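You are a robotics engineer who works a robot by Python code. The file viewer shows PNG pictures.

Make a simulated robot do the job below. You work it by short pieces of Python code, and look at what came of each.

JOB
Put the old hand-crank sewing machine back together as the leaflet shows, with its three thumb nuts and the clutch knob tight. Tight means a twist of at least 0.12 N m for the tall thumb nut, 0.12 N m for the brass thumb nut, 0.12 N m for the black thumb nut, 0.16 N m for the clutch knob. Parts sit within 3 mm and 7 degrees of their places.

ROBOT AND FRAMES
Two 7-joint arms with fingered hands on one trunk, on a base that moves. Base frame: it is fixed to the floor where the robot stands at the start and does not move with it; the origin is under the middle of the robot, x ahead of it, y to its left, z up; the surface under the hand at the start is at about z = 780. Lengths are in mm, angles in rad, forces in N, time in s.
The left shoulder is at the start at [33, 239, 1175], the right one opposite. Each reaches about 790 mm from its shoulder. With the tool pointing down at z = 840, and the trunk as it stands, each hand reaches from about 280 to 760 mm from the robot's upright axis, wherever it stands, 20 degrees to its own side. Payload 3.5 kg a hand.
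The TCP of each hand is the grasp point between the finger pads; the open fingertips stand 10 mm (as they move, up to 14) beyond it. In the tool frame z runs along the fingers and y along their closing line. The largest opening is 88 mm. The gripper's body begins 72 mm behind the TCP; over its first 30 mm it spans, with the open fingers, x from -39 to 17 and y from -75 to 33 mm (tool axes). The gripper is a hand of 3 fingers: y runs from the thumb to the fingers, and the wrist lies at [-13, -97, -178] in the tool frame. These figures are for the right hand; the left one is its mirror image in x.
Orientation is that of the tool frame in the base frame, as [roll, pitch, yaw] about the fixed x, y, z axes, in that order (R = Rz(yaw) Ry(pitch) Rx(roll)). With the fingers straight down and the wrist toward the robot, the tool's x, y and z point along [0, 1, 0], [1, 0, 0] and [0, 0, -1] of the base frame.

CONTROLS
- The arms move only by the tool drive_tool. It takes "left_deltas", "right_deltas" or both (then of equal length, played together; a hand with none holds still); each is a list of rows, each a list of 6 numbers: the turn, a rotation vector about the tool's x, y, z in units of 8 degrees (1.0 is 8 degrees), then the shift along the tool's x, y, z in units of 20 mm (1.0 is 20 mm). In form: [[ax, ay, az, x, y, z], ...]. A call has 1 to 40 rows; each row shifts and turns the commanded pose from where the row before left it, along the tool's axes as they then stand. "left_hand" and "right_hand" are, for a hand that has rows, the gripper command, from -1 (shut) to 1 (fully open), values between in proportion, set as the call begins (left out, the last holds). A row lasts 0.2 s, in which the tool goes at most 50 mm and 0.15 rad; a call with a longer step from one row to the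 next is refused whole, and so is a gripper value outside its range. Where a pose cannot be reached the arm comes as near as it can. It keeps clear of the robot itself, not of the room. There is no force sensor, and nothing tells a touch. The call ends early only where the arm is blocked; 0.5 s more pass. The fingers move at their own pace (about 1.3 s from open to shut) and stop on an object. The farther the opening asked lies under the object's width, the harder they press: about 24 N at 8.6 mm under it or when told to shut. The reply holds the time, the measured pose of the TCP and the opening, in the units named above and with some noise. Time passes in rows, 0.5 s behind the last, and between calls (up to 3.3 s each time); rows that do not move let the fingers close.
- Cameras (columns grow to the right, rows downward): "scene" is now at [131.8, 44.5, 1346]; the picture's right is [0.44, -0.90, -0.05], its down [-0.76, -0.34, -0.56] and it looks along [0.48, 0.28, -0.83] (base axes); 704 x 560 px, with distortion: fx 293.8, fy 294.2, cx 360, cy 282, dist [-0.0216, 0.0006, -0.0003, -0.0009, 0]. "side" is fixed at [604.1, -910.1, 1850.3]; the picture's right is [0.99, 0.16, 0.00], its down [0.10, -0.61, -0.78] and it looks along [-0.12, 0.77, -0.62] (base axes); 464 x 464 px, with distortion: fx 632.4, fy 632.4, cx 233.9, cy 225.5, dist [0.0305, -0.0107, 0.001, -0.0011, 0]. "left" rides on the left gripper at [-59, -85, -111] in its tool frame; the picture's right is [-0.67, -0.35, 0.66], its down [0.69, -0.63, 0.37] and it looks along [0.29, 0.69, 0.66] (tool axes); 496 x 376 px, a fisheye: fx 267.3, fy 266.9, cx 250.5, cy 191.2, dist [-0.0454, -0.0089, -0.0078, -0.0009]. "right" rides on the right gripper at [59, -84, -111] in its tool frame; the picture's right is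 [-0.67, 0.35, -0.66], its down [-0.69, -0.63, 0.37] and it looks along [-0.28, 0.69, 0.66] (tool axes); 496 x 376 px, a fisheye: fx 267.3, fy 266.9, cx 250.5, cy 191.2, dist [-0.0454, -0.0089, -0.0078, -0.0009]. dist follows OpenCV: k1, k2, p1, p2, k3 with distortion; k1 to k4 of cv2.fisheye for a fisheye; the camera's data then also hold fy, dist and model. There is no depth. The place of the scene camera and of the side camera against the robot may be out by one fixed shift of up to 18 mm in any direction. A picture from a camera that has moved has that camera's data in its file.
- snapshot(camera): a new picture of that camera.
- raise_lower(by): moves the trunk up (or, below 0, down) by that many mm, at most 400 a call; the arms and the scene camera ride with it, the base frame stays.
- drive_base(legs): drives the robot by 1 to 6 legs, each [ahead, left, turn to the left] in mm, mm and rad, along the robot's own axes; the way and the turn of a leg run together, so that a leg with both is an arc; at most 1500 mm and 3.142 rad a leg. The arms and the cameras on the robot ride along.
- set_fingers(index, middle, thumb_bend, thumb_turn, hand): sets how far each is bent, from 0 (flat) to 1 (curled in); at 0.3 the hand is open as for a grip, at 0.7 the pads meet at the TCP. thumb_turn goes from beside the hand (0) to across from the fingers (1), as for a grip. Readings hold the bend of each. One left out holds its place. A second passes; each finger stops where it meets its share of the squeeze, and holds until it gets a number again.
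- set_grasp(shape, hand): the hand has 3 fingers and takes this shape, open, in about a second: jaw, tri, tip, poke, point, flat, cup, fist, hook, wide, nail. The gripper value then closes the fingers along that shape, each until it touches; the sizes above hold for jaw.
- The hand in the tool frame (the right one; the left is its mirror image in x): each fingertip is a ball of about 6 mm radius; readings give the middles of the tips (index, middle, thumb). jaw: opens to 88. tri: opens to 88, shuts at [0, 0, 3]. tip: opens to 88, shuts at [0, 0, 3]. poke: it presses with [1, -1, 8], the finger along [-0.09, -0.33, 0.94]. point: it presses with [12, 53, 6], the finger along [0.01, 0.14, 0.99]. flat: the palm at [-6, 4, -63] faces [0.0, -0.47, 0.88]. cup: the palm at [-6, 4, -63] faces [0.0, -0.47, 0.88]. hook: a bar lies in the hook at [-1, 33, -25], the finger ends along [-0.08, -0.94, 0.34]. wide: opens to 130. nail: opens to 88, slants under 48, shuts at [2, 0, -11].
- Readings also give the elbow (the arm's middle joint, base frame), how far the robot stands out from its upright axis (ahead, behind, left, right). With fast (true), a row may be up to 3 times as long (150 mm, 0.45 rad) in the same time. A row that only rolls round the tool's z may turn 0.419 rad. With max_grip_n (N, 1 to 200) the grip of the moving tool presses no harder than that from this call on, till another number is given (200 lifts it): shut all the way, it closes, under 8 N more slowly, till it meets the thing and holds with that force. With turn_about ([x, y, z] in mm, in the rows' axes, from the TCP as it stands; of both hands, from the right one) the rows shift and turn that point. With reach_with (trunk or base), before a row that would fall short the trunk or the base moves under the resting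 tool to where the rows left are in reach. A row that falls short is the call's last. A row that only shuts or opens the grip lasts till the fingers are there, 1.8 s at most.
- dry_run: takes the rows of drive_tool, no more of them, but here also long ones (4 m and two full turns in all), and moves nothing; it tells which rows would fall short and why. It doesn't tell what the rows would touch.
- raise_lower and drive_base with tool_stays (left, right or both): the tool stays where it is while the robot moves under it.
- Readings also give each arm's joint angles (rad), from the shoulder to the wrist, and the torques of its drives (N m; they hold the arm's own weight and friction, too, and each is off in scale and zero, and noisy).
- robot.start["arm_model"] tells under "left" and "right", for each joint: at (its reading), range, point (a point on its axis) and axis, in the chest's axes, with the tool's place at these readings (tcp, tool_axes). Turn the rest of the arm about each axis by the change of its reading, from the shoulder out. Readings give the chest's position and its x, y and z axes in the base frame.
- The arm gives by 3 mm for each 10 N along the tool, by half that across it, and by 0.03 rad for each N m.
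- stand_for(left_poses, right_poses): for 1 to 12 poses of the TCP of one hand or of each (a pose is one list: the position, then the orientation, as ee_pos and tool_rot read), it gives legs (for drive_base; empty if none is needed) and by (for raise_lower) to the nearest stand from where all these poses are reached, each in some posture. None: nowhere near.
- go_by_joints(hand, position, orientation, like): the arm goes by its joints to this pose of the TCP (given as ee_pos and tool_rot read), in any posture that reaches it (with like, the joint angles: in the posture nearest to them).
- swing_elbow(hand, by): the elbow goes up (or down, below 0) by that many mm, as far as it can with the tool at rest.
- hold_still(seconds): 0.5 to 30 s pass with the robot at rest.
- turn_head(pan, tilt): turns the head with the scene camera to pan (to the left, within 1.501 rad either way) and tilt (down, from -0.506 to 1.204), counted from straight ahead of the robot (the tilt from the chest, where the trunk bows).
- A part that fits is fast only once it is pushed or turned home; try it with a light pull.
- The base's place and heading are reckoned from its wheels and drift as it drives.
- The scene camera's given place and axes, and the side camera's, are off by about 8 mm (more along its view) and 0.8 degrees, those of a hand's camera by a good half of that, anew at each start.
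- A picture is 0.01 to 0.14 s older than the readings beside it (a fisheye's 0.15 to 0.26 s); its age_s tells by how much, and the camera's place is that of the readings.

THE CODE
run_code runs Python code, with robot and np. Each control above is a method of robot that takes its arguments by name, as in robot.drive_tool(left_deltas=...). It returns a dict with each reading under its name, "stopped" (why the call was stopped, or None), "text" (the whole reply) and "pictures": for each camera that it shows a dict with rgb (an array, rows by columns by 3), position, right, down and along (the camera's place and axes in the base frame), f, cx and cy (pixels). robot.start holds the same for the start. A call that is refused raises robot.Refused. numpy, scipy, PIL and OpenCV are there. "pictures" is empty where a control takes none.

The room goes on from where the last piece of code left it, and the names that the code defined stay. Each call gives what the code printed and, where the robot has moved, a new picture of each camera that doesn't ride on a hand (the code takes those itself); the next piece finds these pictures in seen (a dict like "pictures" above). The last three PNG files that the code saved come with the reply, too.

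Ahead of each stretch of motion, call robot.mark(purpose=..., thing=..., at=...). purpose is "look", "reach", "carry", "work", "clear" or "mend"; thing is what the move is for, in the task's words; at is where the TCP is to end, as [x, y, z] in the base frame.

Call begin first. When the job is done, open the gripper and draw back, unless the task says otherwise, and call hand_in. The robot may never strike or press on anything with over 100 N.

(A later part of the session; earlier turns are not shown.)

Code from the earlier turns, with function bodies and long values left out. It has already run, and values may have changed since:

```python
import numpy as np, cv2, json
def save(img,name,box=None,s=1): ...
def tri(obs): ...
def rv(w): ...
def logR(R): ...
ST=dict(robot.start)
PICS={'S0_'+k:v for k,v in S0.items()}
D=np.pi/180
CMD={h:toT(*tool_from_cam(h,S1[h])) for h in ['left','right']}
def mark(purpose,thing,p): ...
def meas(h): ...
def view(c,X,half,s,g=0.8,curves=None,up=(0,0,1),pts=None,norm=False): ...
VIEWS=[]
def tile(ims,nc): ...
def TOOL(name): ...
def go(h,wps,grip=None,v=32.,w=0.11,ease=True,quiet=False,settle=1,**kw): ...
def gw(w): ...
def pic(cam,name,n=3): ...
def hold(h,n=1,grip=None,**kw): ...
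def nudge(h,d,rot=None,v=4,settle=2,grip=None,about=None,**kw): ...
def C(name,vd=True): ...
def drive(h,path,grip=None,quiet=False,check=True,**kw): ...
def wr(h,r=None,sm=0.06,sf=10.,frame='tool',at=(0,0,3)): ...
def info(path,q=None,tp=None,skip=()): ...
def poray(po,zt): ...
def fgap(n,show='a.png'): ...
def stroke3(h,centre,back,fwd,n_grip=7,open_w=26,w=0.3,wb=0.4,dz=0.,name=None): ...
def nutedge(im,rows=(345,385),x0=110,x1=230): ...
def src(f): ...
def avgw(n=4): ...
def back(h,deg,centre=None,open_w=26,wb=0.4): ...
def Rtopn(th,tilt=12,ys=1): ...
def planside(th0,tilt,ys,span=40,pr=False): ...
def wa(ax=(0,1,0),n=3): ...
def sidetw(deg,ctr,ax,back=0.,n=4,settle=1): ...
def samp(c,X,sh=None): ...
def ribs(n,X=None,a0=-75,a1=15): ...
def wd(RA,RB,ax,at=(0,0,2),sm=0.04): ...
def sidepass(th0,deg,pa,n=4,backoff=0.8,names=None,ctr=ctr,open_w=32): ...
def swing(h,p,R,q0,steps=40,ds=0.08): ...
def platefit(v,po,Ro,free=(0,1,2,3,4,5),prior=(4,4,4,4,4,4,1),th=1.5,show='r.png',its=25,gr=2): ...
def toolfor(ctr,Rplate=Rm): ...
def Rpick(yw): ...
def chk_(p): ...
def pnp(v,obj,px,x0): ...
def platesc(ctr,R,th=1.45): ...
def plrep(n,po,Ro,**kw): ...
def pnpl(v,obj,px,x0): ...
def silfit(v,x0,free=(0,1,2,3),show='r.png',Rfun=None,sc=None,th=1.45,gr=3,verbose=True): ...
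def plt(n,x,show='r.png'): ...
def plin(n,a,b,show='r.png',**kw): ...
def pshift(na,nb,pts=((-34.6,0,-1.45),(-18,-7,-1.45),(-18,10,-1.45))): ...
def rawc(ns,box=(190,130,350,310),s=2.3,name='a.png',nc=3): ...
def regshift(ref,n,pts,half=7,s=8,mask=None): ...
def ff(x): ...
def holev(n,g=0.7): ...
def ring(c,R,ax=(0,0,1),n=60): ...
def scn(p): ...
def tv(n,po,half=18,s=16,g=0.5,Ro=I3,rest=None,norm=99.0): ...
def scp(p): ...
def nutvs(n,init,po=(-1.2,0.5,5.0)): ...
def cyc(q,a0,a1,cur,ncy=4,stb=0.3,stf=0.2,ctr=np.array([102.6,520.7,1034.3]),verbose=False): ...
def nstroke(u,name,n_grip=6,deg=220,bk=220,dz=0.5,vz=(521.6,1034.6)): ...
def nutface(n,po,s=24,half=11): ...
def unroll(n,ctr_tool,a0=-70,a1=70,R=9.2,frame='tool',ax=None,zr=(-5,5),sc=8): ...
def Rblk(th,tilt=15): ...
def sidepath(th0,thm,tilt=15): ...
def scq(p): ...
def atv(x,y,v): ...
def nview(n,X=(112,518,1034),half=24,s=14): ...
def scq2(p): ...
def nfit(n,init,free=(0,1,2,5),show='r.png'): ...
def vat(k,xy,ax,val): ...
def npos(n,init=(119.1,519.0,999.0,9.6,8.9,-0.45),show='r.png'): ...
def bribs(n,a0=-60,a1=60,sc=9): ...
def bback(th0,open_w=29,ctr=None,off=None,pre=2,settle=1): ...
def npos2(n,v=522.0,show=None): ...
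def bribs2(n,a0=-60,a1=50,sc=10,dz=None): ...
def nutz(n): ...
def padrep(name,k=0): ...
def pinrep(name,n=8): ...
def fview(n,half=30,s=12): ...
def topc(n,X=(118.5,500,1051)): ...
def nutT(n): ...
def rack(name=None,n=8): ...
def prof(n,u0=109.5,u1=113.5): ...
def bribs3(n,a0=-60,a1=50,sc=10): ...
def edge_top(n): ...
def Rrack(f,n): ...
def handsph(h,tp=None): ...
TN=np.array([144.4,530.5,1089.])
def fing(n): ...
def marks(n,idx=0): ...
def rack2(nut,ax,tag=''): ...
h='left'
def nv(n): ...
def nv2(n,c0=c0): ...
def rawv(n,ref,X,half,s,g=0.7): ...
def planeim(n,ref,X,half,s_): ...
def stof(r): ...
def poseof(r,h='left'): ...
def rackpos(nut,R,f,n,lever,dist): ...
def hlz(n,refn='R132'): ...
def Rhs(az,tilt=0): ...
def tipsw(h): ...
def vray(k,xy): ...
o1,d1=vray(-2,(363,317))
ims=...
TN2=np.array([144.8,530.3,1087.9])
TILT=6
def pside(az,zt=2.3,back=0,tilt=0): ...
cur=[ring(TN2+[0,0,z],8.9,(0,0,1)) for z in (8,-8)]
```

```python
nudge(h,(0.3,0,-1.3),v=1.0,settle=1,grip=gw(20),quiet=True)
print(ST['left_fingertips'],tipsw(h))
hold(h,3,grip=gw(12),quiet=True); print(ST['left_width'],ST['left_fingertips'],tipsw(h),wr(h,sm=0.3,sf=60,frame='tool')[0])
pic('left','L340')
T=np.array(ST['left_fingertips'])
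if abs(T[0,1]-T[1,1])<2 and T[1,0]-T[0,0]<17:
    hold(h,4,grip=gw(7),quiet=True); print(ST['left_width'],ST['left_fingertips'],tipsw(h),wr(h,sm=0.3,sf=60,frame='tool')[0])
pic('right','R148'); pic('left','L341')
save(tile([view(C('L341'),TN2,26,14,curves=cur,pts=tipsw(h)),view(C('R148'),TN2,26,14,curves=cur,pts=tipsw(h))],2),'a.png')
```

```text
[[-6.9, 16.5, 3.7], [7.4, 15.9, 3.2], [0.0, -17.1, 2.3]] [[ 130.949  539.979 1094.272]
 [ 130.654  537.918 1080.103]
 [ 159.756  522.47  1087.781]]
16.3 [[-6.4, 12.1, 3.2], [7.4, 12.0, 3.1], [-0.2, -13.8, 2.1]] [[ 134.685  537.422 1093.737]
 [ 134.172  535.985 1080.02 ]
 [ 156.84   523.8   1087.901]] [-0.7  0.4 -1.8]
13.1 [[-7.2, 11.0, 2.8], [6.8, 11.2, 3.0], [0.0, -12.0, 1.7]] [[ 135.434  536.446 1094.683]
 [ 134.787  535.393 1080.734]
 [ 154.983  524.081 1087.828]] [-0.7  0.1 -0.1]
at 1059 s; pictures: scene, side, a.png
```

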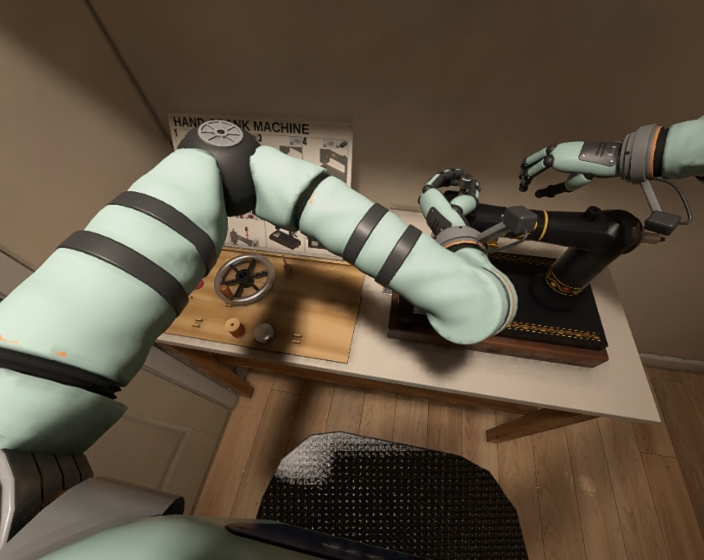

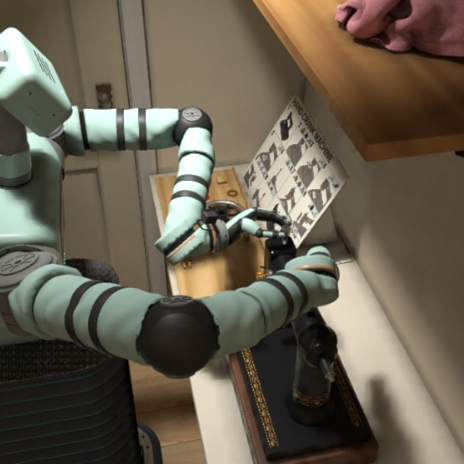

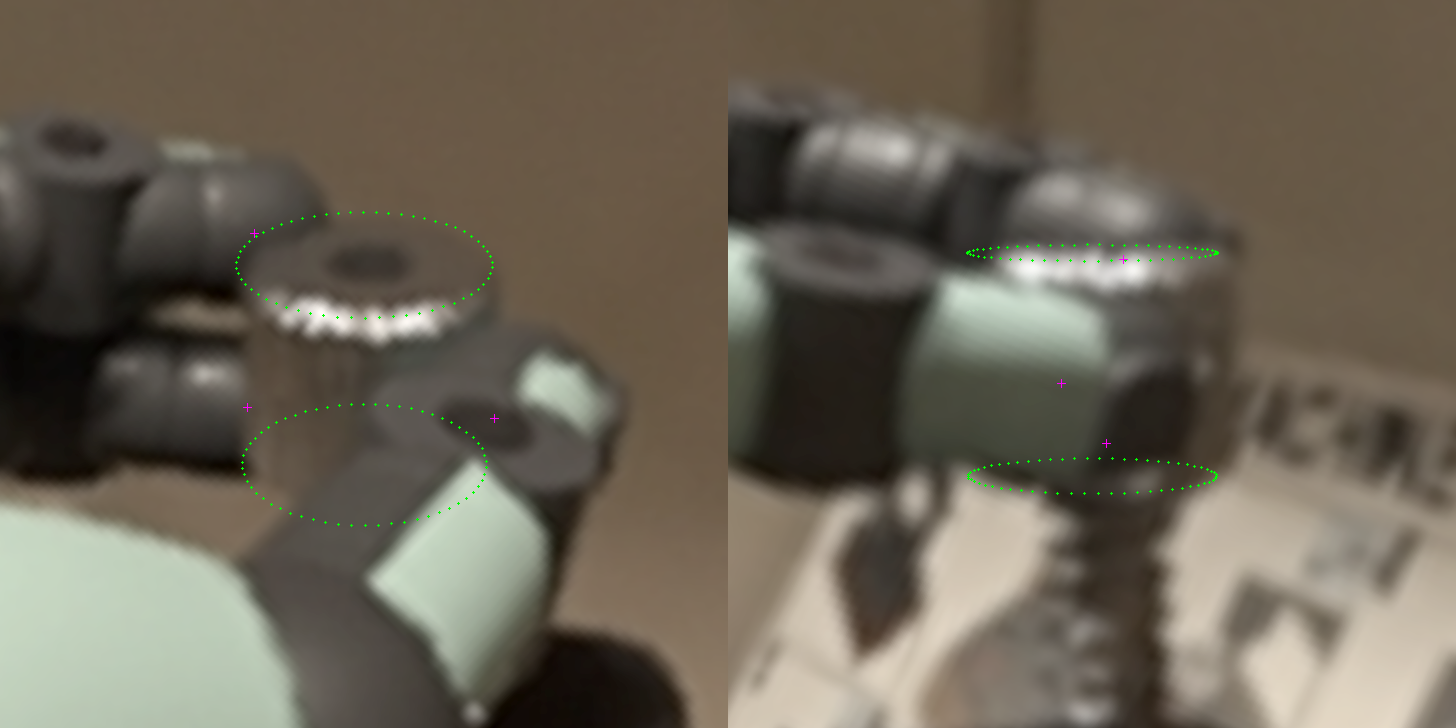

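```python
ctr=CMD[h][0]+CMD[h][1]@np.array([0,-0.5,2.3]); print(ctr)
def ribstrip(n,ctr_tool=None,a0=-50,a1=40):
    c=C(n); pt,Rt_=TOOL(n); X=pt+Rt_@ctr_tool; e1=c['position']-X; e1[2]=0; e1/=np.linalg.norm(e1); e2=np.cross([0,0,1.],e1)
    an=np.arange(a0,a1,1/9.)*D; zz=np.arange(8,-2,-1/8.); cf=dict(c); cf['rgb']=c['rgb'].astype(np.float32)
    P=X+8.9*(np.cos(an)[None,:,None]*e1+np.sin(an)[None,:,None]*e2)+zz[:,None,None]*np.array([0,0,1.]); s=samp(cf,P).mean(2)
    s=cv2.GaussianBlur(s,(0,0),sigmaX=1,sigmaY=5); s=(s/cv2.GaussianBlur(s,(0,0),sigmaX=45,sigmaY=1)-1)*1500+128; o=np.repeat(np.clip(s,0,255).astype(np.uint8)[...,None],3,2).copy()
    for a in range(a0,a1,10): cv2.line(o,(int((a-a0)*9),0),(int((a-a0)*9),6),(0,255,255),1)
    cv2.putText(o,n,(2,20),0,.5,(255,0,0),1); return o
nmL=['L341']
for k in range(5):
    sidetw(4,ctr,(0,0,-1),n=1,settle=0)
    T=np.array(ST['left_fingertips']); n='L342_%d'%k; pic('left',n); nmL.append(n)
    print(k,ST['left_width'],T.tolist(),wr(h,sm=0.3,sf=60,frame='tool')[0],np.degrees(logR(meas(h)[1]@CMD[h][1].T)).round(1))
    if abs(T[0,1]-T[1,1])>3 or T[1,0]-T[0,0]>18: break
save(tile([rawv(n,'L341',TN2+[0,0,3],15,16) for n in nmL],3),'a.png')
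```

```text
[ 146.449  527.979 1089.049]
0 12.9 [[-7.0, 11.9, 3.4], [8.0, 11.6, 3.6], [0.0, -12.0, 1.7]] [-1.2  0.9  2.7] [-0.2 -0.3  0.4]
1 12.0 [[-6.9, 11.5, 2.8], [8.9, 10.8, 3.1], [0.0, -14.9, 2.1]] [-2.3  0.2  2.1] [-0.2 -0.4  0.3]
2 13.1 [[-6.9, 11.5, 2.8], [7.2, 10.8, 3.0], [-0.5, -12.6, 2.1]] [-2.2 -0.4  1.6] [-0.1 -0.1  0.5]
3 12.8 [[-6.9, 11.5, 2.8], [7.2, 10.8, 3.0], [-0.5, -12.6, 2.1]] [ 1.  -0.5  1.1] [-0.2 -0.3  0.2]
4 13.3 [[-6.9, 11.5, 2.8], [7.2, 10.8, 3.0], [-1.3, -12.9, 1.9]] [-1.9 -0.4  2.4] [-0.3 -0.4  0.3]
at 1062 s; pictures: scene, side, a.png
```

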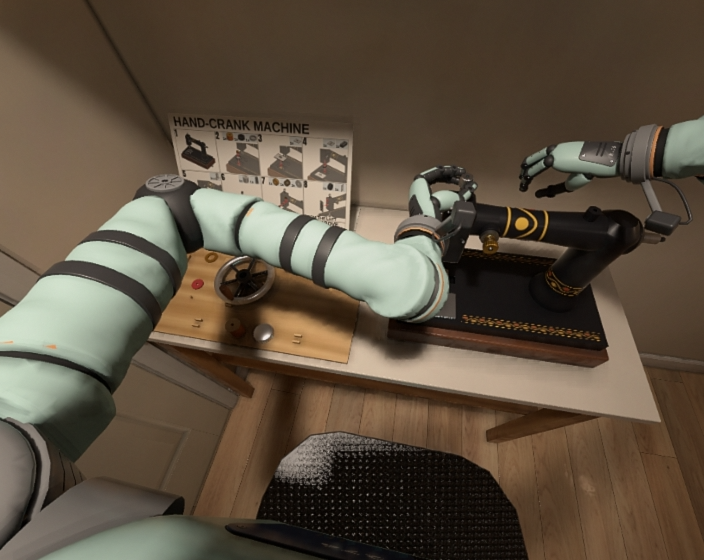

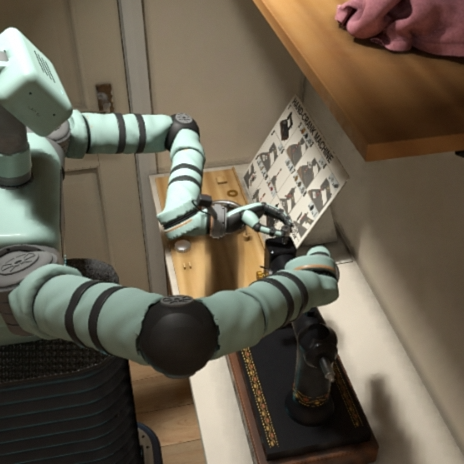

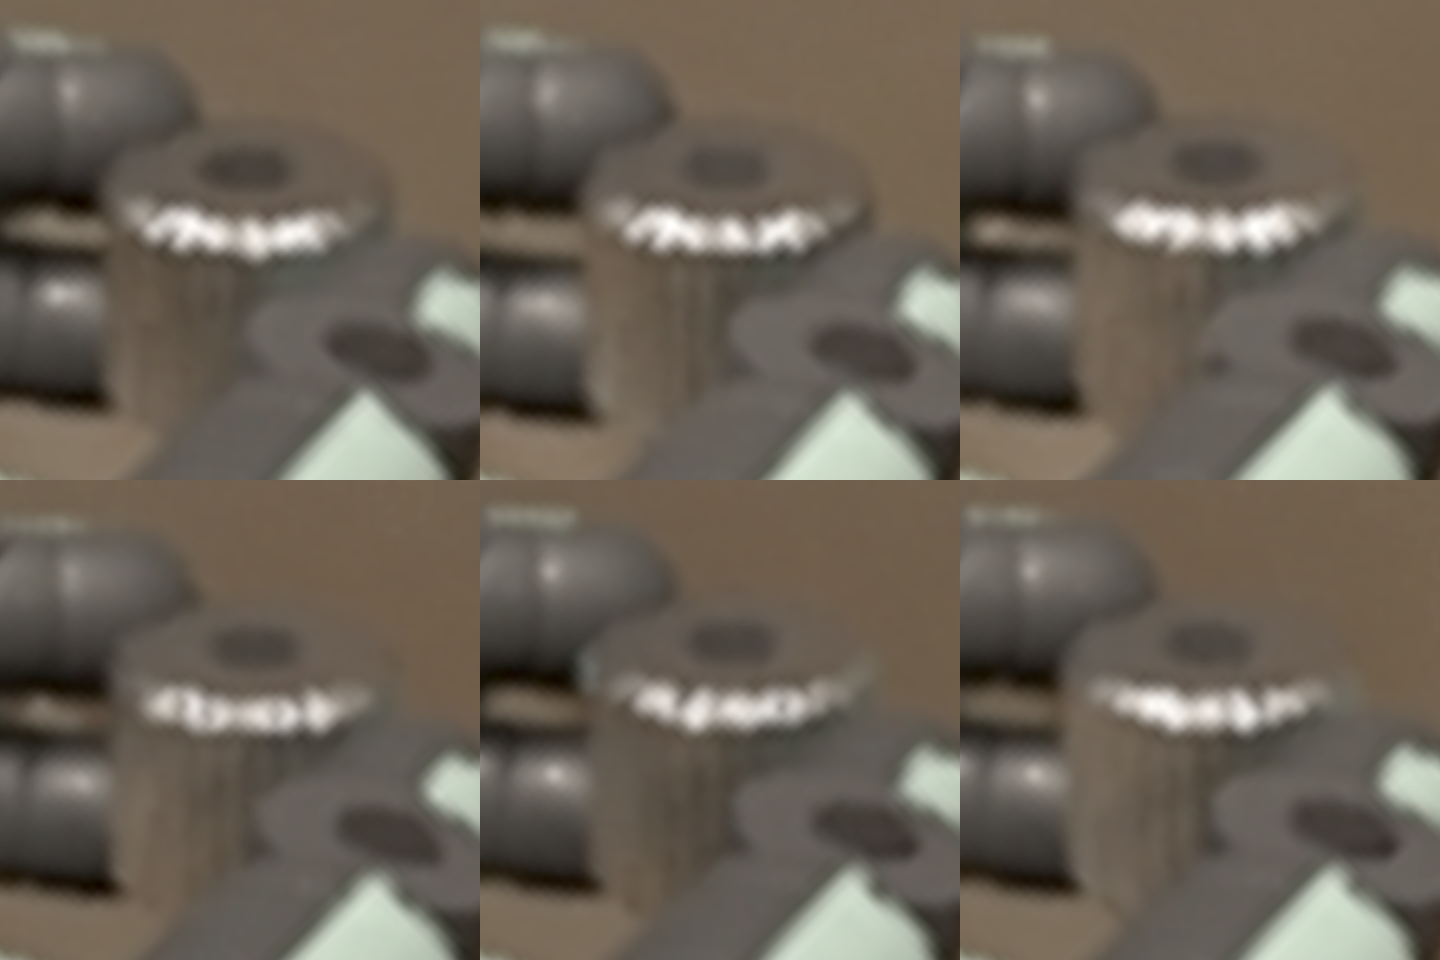

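```python
def ribs2(n,ref='L341',X=None,half=15,S=24,y=(4.2,9.5)):
    im=planeim(n,ref,TN2+[0,0,3] if X is None else X,half,S); g=im.mean(2)
    # centre of the dark hole in the top
    k=np.zeros((121,241),np.float32); cv2.ellipse(k,(120,60),(105,50),0,0,360,1,-1); cv2.ellipse(k,(120,60),(62,28),0,0,360,0,-1); k/=k.sum()
    k2=np.zeros_like(k); cv2.ellipse(k2,(120,60),(55,24),0,0,360,1,-1); k-=k2/k2.sum()
    sc=cv2.filter2D(np.minimum(g,np.percentile(g,85)).astype(np.float32),-1,k); sub=sc[200:300,320:440]; j,i=np.unravel_index(sub.argmax(),sub.shape); xc,yc=320+i,200+j
    an=np.arange(-55,15,0.1)*D; yy=np.arange(y[0],y[1],1/S)
    mx=(xc+8.9*S*1.07*np.sin(an))[None].repeat(len(yy),0); my=yc+yy[:,None]*S+ (np.cos(an)[None]-1)*8.9*S*0.42+25
    s=cv2.remap(g,mx.astype(np.float32),my.astype(np.float32),cv2.INTER_LINEAR); s=cv2.GaussianBlur(s,(0,0),sigmaX=1,sigmaY=22)
    s=(s/cv2.GaussianBlur(s,(0,0),sigmaX=50,sigmaY=1)-1)*2500+128; o=np.repeat(np.clip(s,0,255).astype(np.uint8)[...,None],3,2)[20:100].copy()
    for a in range(0,700,100): cv2.line(o,(a,0),(a,6),(0,255,255),1)
    cv2.putText(o,'%s %d %d'%(n,xc,yc),(2,20),0,.5,(255,0,0),1); return o
save(np.vstack([ribs2(n) for n in nmL]),'a.png',s=1.5)
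```

```text
at 1062 s; pictures: a.png
```

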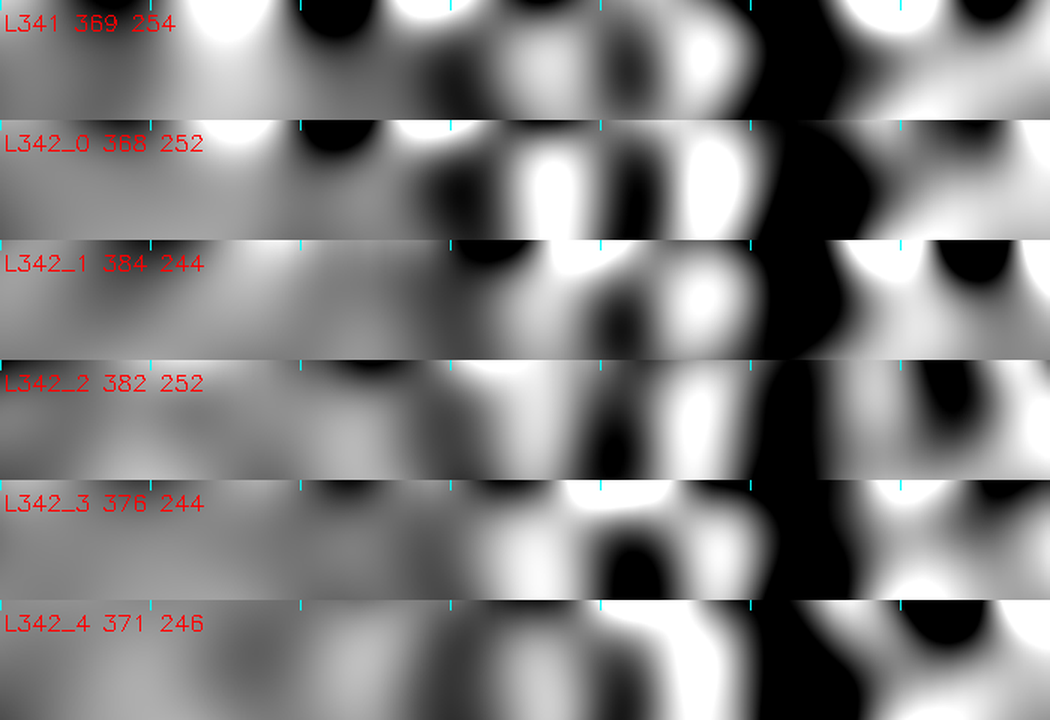

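```python
def ribs3(n,a0=-75,a1=45,S=24,half=15,ret=False):
    c=C(n); X=TN2+[0,0,8]; im=planeim(n,n,X,half,S); g=im.mean(2)
    a=X-c['position']; a/=np.linalg.norm(a); ex=np.cross(a,[0,0,1.]); ex/=np.linalg.norm(ex); ey=np.cross(a,ex); se=abs(a[2])
    k=np.zeros((161,241),np.float32); cv2.ellipse(k,(120,80),(105,int(115*se)),0,0,360,1,-1); cv2.ellipse(k,(120,80),(72,int(76*se)),0,0,360,0,-1); k/=k.sum()
    k2=np.zeros_like(k); cv2.ellipse(k2,(120,80),(60,int(60*se)),0,0,360,1,-1); k-=k2/k2.sum()
    sc=cv2.filter2D(np.minimum(g,np.percentile(g,85)).astype(np.float32),-1,k); sub=sc[310:410,300:420]; j,i=np.unravel_index(sub.argmax(),sub.shape)
    Xc=X+ex*(i-60)/S+ey*(j-50)/S; az=np.degrees(np.arctan2(-a[1],-a[0]))
    an=(np.arange(a0,a1,0.1)-70)*D; zz=np.arange(-2.5,-9,-1/12.); cf=dict(c); cf['rgb']=c['rgb'].astype(np.float32)
    P=Xc+np.stack(np.broadcast_arrays(8.8*np.cos(an)[None],8.8*np.sin(an)[None],zz[:,None]),-1); s=samp(cf,P).mean(2); s=cv2.GaussianBlur(s,(0,0),sigmaX=1,sigmaY=14)
    s=(s/cv2.GaussianBlur(s,(0,0),sigmaX=50,sigmaY=1)-1)*2200+128; o=np.repeat(np.clip(s,0,255).astype(np.uint8)[...,None],3,2).copy()
    for a_ in range(0,1200,100): cv2.line(o,(a_,0),(a_,6),(0,255,255),1)
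    xa=int((az+70-a0)*10); cv2.line(o,(xa,0),(xa,20),(255,0,255),2)
    cv2.putText(o,'%s %.1f'%(n,az),(2,20),0,.5,(255,0,0),1); o[-1]=0; return o
save(np.vstack([ribs3(n) for n in ['L337','L338','L339','L340']+nmL]),'a.png',s=1.3)
```

```text
at 1062 s; pictures: a.png
```

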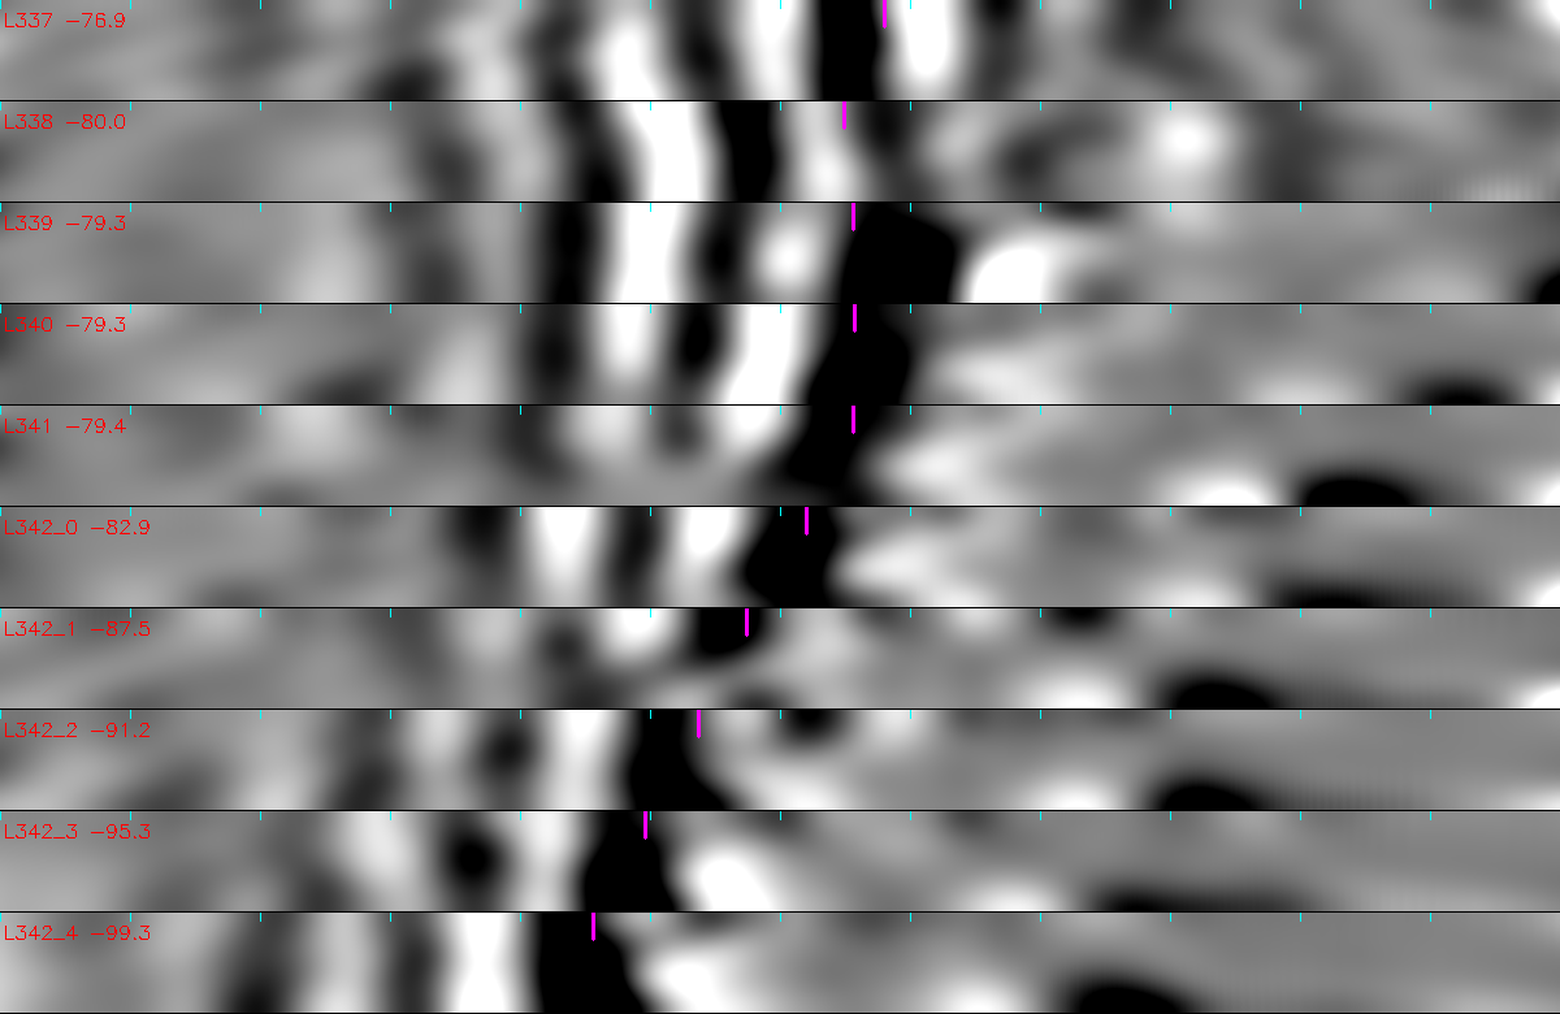

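```python
nmL=['L342_4']
for k,(dg,n_) in enumerate([(12,2),(4,1),(4,1),(12,2),(4,1),(4,1)]):
    sidetw(dg,ctr,(0,0,-1),n=n_,settle=0)
    T=np.array(ST['left_fingertips']); n='L343_%d'%k; pic('left',n); nmL.append(n)
    print(k,ST['left_width'],T.tolist(),wr(h,sm=0.3,sf=60,frame='tool')[0],np.degrees(logR(meas(h)[1]@CMD[h][1].T)).round(1))
    if abs(T[0,1]-T[1,1])>3 or T[1,0]-T[0,0]>17.5 or abs(T[2,0])>3.5: break
save(np.vstack([ribs3(n,a0=-115,a1=5) for n in nmL]),'a.png',s=1.3)
save(tile([rawv(n,'L341',TN2+[0,0,3],15,12) for n in nmL],4),'b.png')
```

```text
0 13.4 [[-6.9, 11.5, 2.8], [7.2, 10.8, 3.0], [-1.3, -12.9, 1.9]] [-1.6  0.8  1. ] [ 0.2 -0.2  0.3]
1 13.4 [[-8.8, 11.0, 3.4], [7.2, 10.8, 3.0], [-1.3, -12.9, 1.9]] [-2.8  2.6  1.7] [ 0.1 -0.1 -0.1]
2 13.4 [[-8.8, 11.0, 3.4], [7.2, 10.8, 3.0], [-1.3, -12.9, 1.9]] [-0.6  0.   0.4] [-0.1 -0.1  0.3]
3 13.4 [[-7.1, 11.3, 2.6], [7.2, 10.8, 3.0], [-1.3, -12.9, 1.9]] [0.  2.  3.2] [ 0.  -0.3  0.1]
4 13.4 [[-8.8, 11.8, 3.0], [7.1, 12.0, 2.9], [-1.3, -12.9, 1.9]] [-0.5  3.6  3.6] [-0.2 -0.3  0.3]
5 13.3 [[-8.8, 11.8, 3.0], [7.1, 12.0, 2.9], [0.4, -12.4, 2.1]] [-0.8  3.   3. ] [-0.4 -0.2  0.3]
at 1066 s; pictures: scene, side, a.png, b.png
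```

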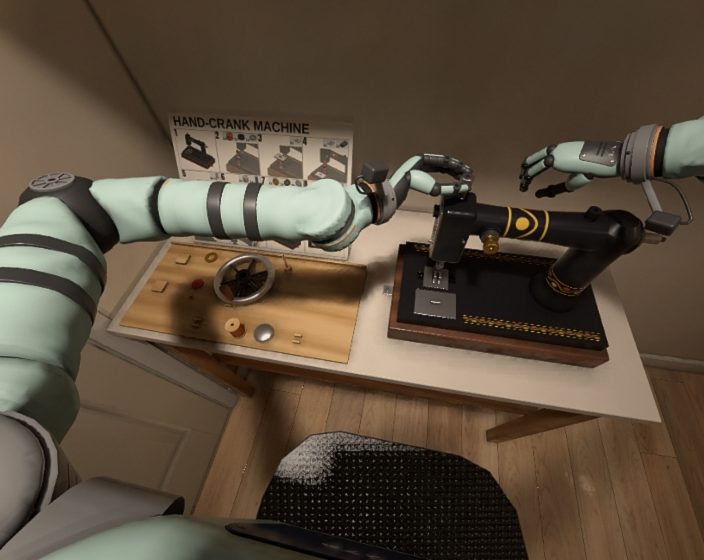

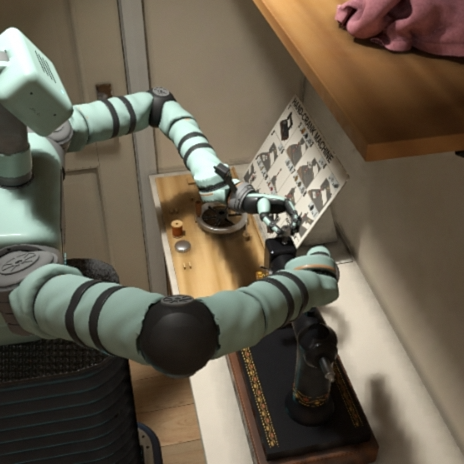

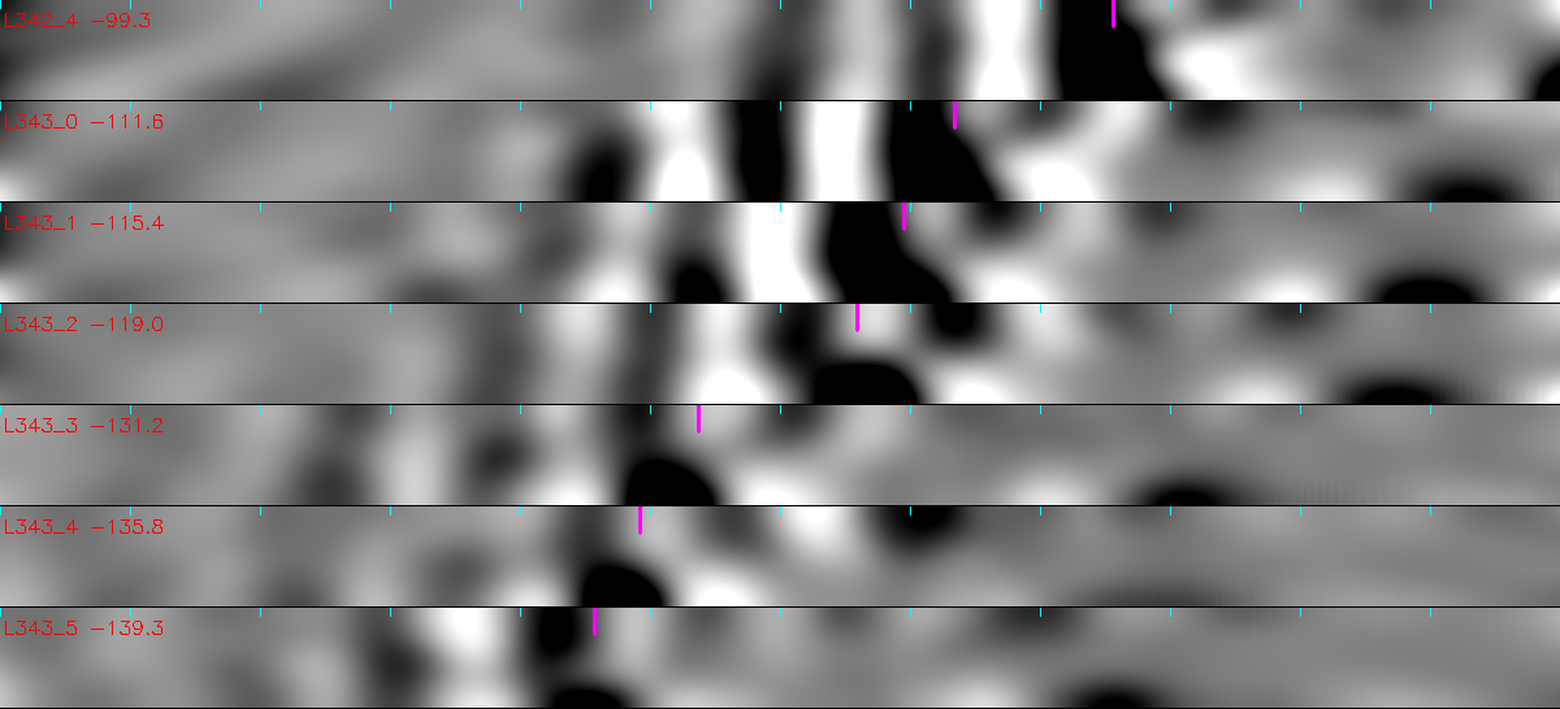

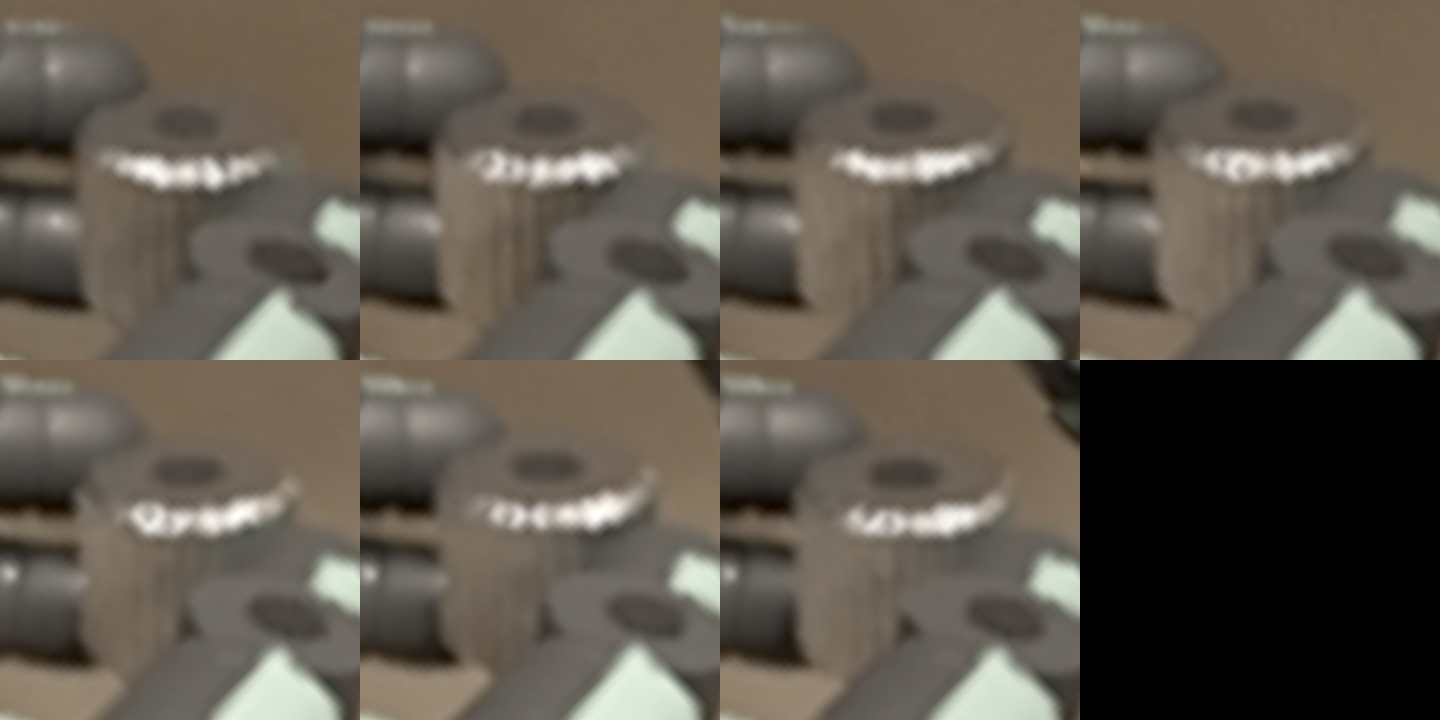

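```python
P341=poseof(PICS['L341']['st']); print(P341[0],tipsw(h),meas(h)[0]-CMD[h][0])
C341=PICS['L341']['cmd']
def aboutz(pose,deg,c):
    Q=rv(np.array([0,0,1.])*deg*D); return c+Q@(pose[0]-c),Q@pose[1]
def sideback(target,c,deg,n):
    path=[CMD[h]]*2+[aboutz(target,-deg*(1-k/n),c) for k in range(1,n+1)]+[target]
    drive(h,path,grip=gw(25),quiet=True)
mark('work','tall thumb nut',C341[0])
sideback(C341,ctr,60,9)
print('back',meas(h)[0]-P341[0],ST['left_fingertips'],tipsw(h))
pic('left','L344'); pic('right','R149')
save(tile([view(C('L344'),TN2,26,14,curves=cur,pts=tipsw(h)),view(C('R149'),TN2,26,14,curves=cur,pts=tipsw(h))],2),'a.png')
```

```text
[ 143.577  528.177 1087.9  ] [[ 146.203  542.708 1095.773]
 [ 144.488  542.735 1079.964]
 [ 145.369  518.395 1086.87 ]] [-1.331  2.306 -1.89 ]
back [-0.96   0.573  0.   ] [[-7.4, 18.6, 3.0], [7.3, 18.5, 4.3], [0.0, -19.1, 2.0]] [[ 127.917  540.827 1094.812]
 [ 128.005  540.54  1080.057]
 [ 160.408  521.519 1087.841]]
at 1070 s; pictures: scene, side, a.png
```

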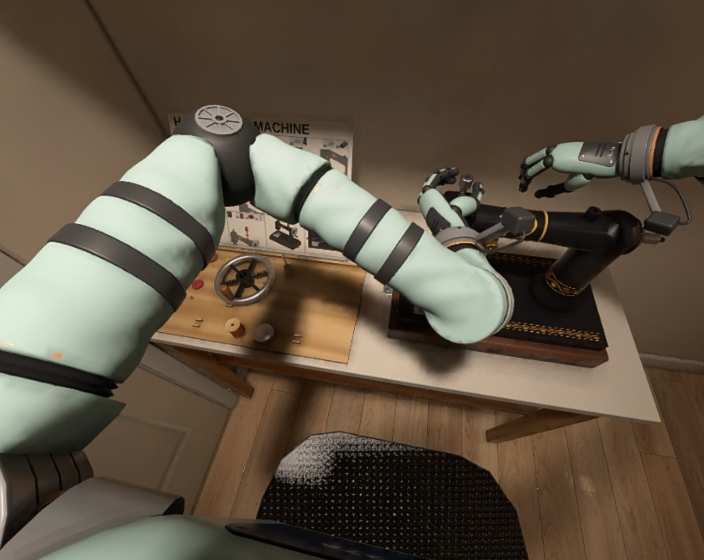

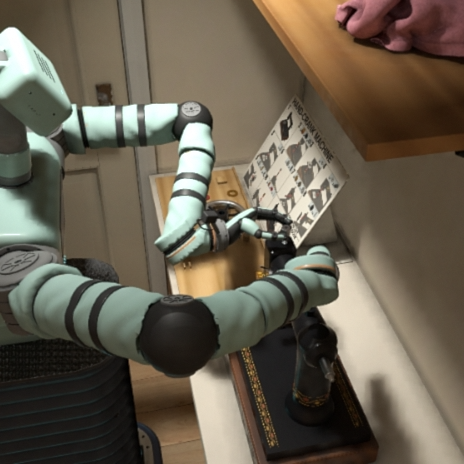

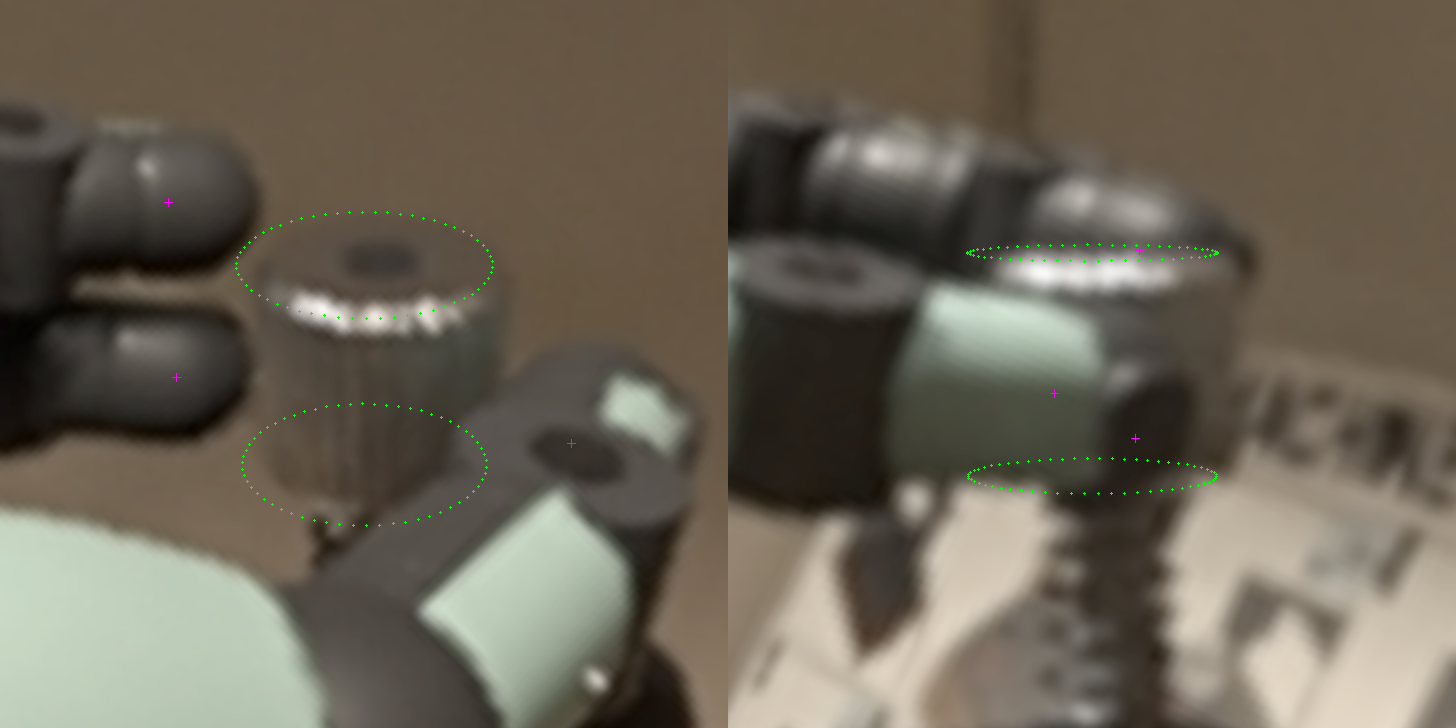

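```python
def ribph(n,w0=-34,w1=-7,S=24,half=15):
    c=C(n); X=TN2+[0,0,8]; im=planeim(n,n,X,half,S); g=im.mean(2)
    a=X-c['position']; a/=np.linalg.norm(a); ex=np.cross(a,[0,0,1.]); ex/=np.linalg.norm(ex); ey=np.cross(a,ex); se=abs(a[2])
    k=np.zeros((161,241),np.float32); cv2.ellipse(k,(120,80),(105,int(115*se)),0,0,360,1,-1); cv2.ellipse(k,(120,80),(72,int(76*se)),0,0,360,0,-1); k/=k.sum()
    k2=np.zeros_like(k); cv2.ellipse(k2,(120,80),(60,int(60*se)),0,0,360,1,-1); k-=k2/k2.sum()
    sc=cv2.filter2D(np.minimum(g,np.percentile(g,85)).astype(np.float32),-1,k); sub=sc[310:410,300:420]; j,i=np.unravel_index(sub.argmax(),sub.shape)
    Xc=X+ex*(i-60)/S+ey*(j-50)/S; az=np.degrees(np.arctan2(-a[1],-a[0]))
    d=np.arange(-60,20,0.1); an=(d+az)*D; zz=np.arange(-3,-7.5,-1/6.); cf=dict(c); cf['rgb']=c['rgb'].astype(np.float32)
    P=Xc+np.stack(np.broadcast_arrays(8.8*np.cos(an)[None],8.8*np.sin(an)[None],zz[:,None]),-1); s=samp(cf,P).mean(2).mean(0)
    s=s/cv2.GaussianBlur(s[None],(0,0),50)[0]-1; wv=np.clip(np.sin(np.pi*(d-w0)/(w1-w0)),0,None)*((d>w0)&(d<w1))
    z=-(s*wv*np.exp(2j*np.pi*d/11.25)).sum()/wv.sum(); return round(az,1),round(np.angle(z)/2/np.pi*11.25,1),round(abs(z)*200,1)
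for n in ['L341']+['L342_%d'%i for i in range(5)]+['L343_%d'%i for i in range(6)]+['L344']: print(n,ribph(n))
def sidestroke(tag,steps,grip=gw(7)):
    hold(h,6,grip=grip,quiet=True); T=np.array(ST['left_fingertips']); n=tag+'_s'; pic('left',n); L=[n]; ph=[ribph(n)]; print('shut',ST['left_width'],T.tolist(),ph[-1])
    for k,dg in enumerate(steps):
        if abs(T[0,1]-T[1,1])>3 or T[1,0]-T[0,0]>17.5 or abs(T[2,0])>3.5: print('grip odd'); break
        sidetw(dg,ctr,(0,0,-1),n=int(np.ceil(dg/7.5)),settle=0)
        T=np.array(ST['left_fingertips']); n=tag+'_%d'%k; pic('left',n); L.append(n); ph.append(ribph(n))
        print(k,ST['left_width'],T.tolist(),wr(h,sm=0.3,sf=60,frame='tool')[0],ph[-1])
        if abs((ph[-1][1]-ph[-2][1]+5.625)%11.25-5.625)>3: print('slip?'); break
    return L
nmL=sidestroke('L345',[15,15,15,15])
save(np.vstack([ribs3(n,a0=-115,a1=5) for n in nmL]),'a.png',s=1.3)
save(tile([rawv(n,'L341',TN2+[0,0,3],15,12) for n in nmL],5),'b.png')
```

```text
L341 (np.float64(-79.4), np.float64(-2.2), np.float64(2.4))
L342_0 (np.float64(-82.9), np.float64(-2.2), np.float64(4.5))
L342_1 (np.float64(-87.5), np.float64(-3.1), np.float64(2.3))
L342_2 (np.float64(-91.2), np.float64(-3.5), np.float64(3.3))
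L342_3 (np.float64(-95.3), np.float64(-3.3), np.float64(3.3))
L342_4 (np.float64(-99.3), np.float64(-2.9), np.float64(3.2))
L343_0 (np.float64(-111.6), np.float64(-4.1), np.float64(5.8))
L343_1 (np.float64(-115.4), np.float64(-5.1), np.float64(3.4))
L343_2 (np.float64(-119.0), np.float64(-4.9), np.float64(3.2))
L343_3 (np.float64(-131.2), np.float64(-4.8), np.float64(2.5))
L343_4 (np.float64(-135.8), np.float64(-3.4), np.float64(0.8))
L343_5 (np.float64(-139.3), np.float64(-4.8), np.float64(2.1))
L344 (np.float64(-79.8), np.float64(3.9), np.float64(3.5))
shut 12.6 [[-6.9, 11.4, 3.2], [7.6, 12.0, 3.2], [0.1, -12.3, 2.8]] (np.float64(-79.4), np.float64(4.4), np.float64(3.1))
0 12.8 [[-6.9, 11.4, 3.2], [8.1, 10.9, 2.8], [-1.0, -12.9, 2.4]] [-2.2  0.3  4.9] (np.float64(-93.4), np.float64(-2.8), np.float64(4.7))
slip?
at 1073 s; pictures: scene, side, a.png, b.png
```

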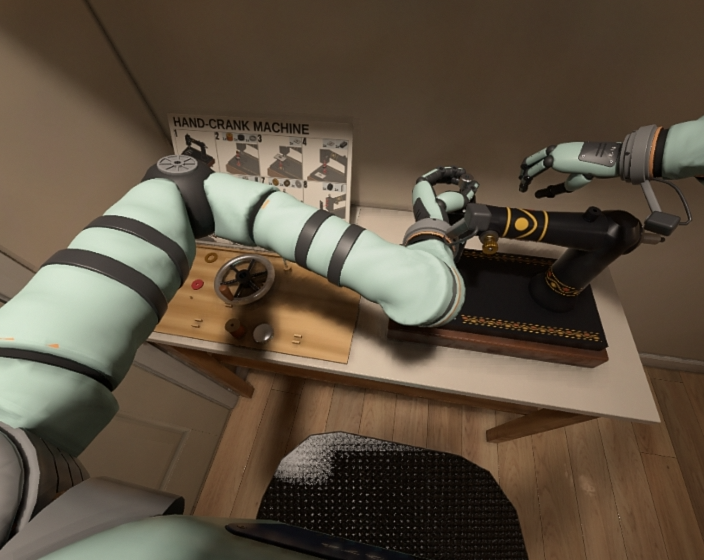

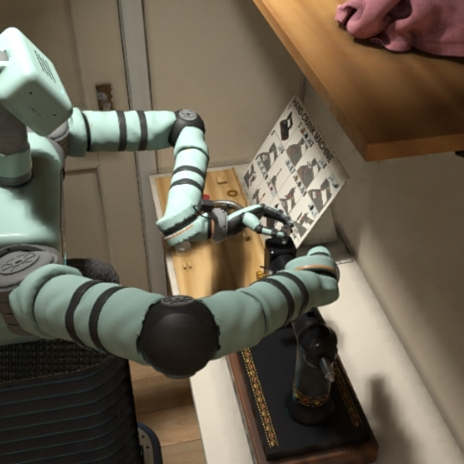

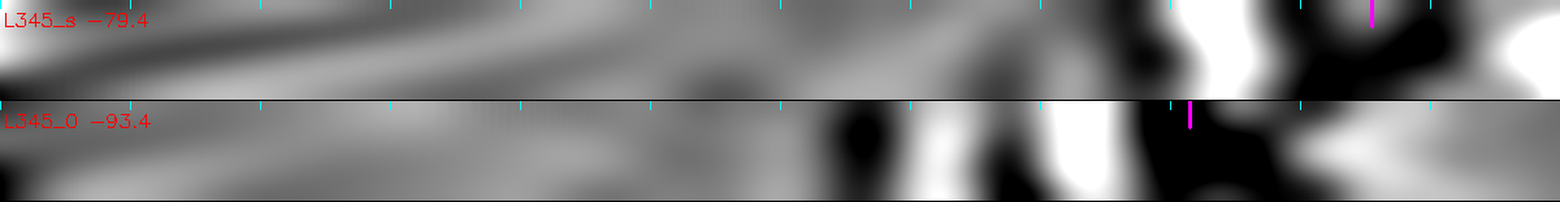

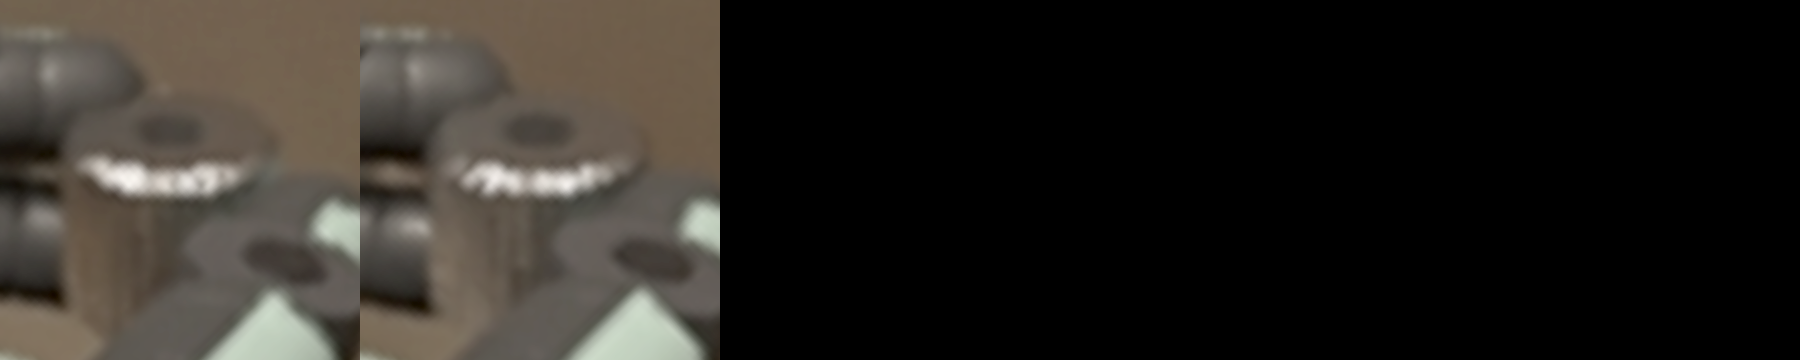

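```python
for k in range(1,6):
    sidetw(4,ctr,(0,0,-1),n=1,settle=0)
    T=np.array(ST['left_fingertips']); n='L345_%d'%k; pic('left',n); nmL.append(n); ph=ribph(n)
    print(k,ST['left_width'],T.tolist(),wr(h,sm=0.3,sf=60,frame='tool')[0],ph,'abs %.1f'%((ph[0]+ph[1])%11.25))
    if abs(T[0,1]-T[1,1])>3 or T[1,0]-T[0,0]>17.5 or abs(T[2,0])>3.5: print('grip odd'); break
save(np.vstack([ribs3(n,a0=-100,a1=20) for n in nmL]),'a.png',s=1.3)
save(tile([rawv(n,'L341',TN2+[0,0,3],15,12) for n in nmL],4),'b.png')
```

```text
1 12.3 [[-6.9, 11.4, 3.2], [6.6, 10.9, 3.2], [-1.0, -12.9, 2.4]] [-2.4  1.3  6.5] (np.float64(-97.5), np.float64(-2.0), np.float64(4.3)) abs 1.8
2 12.4 [[-6.3, 11.2, 3.2], [6.6, 10.9, 3.2], [0.3, -13.1, 2.1]] [-1.7  1.4  6.8] (np.float64(-102.2), np.float64(-0.7), np.float64(3.6)) abs 9.6
3 12.0 [[-7.8, 10.8, 2.4], [7.4, 12.1, 2.6], [0.3, -13.1, 2.1]] [-1.6  1.7  4.7] (np.float64(-105.8), np.float64(0.5), np.float64(4.2)) abs 7.2
4 12.0 [[-8.4, 11.4, 2.7], [7.4, 12.1, 2.6], [0.3, -13.1, 2.1]] [0.  1.8 4.2] (np.float64(-110.2), np.float64(4.4), np.float64(1.3)) abs 6.7
5 12.0 [[-8.4, 11.4, 2.7], [7.4, 12.1, 2.6], [0.3, -13.1, 2.1]] [-0.7  1.5  4.5] (np.float64(-114.1), np.float64(-5.1), np.float64(2.6)) abs 4.6
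at 1076 s; pictures: scene, side, a.png, b.png
```

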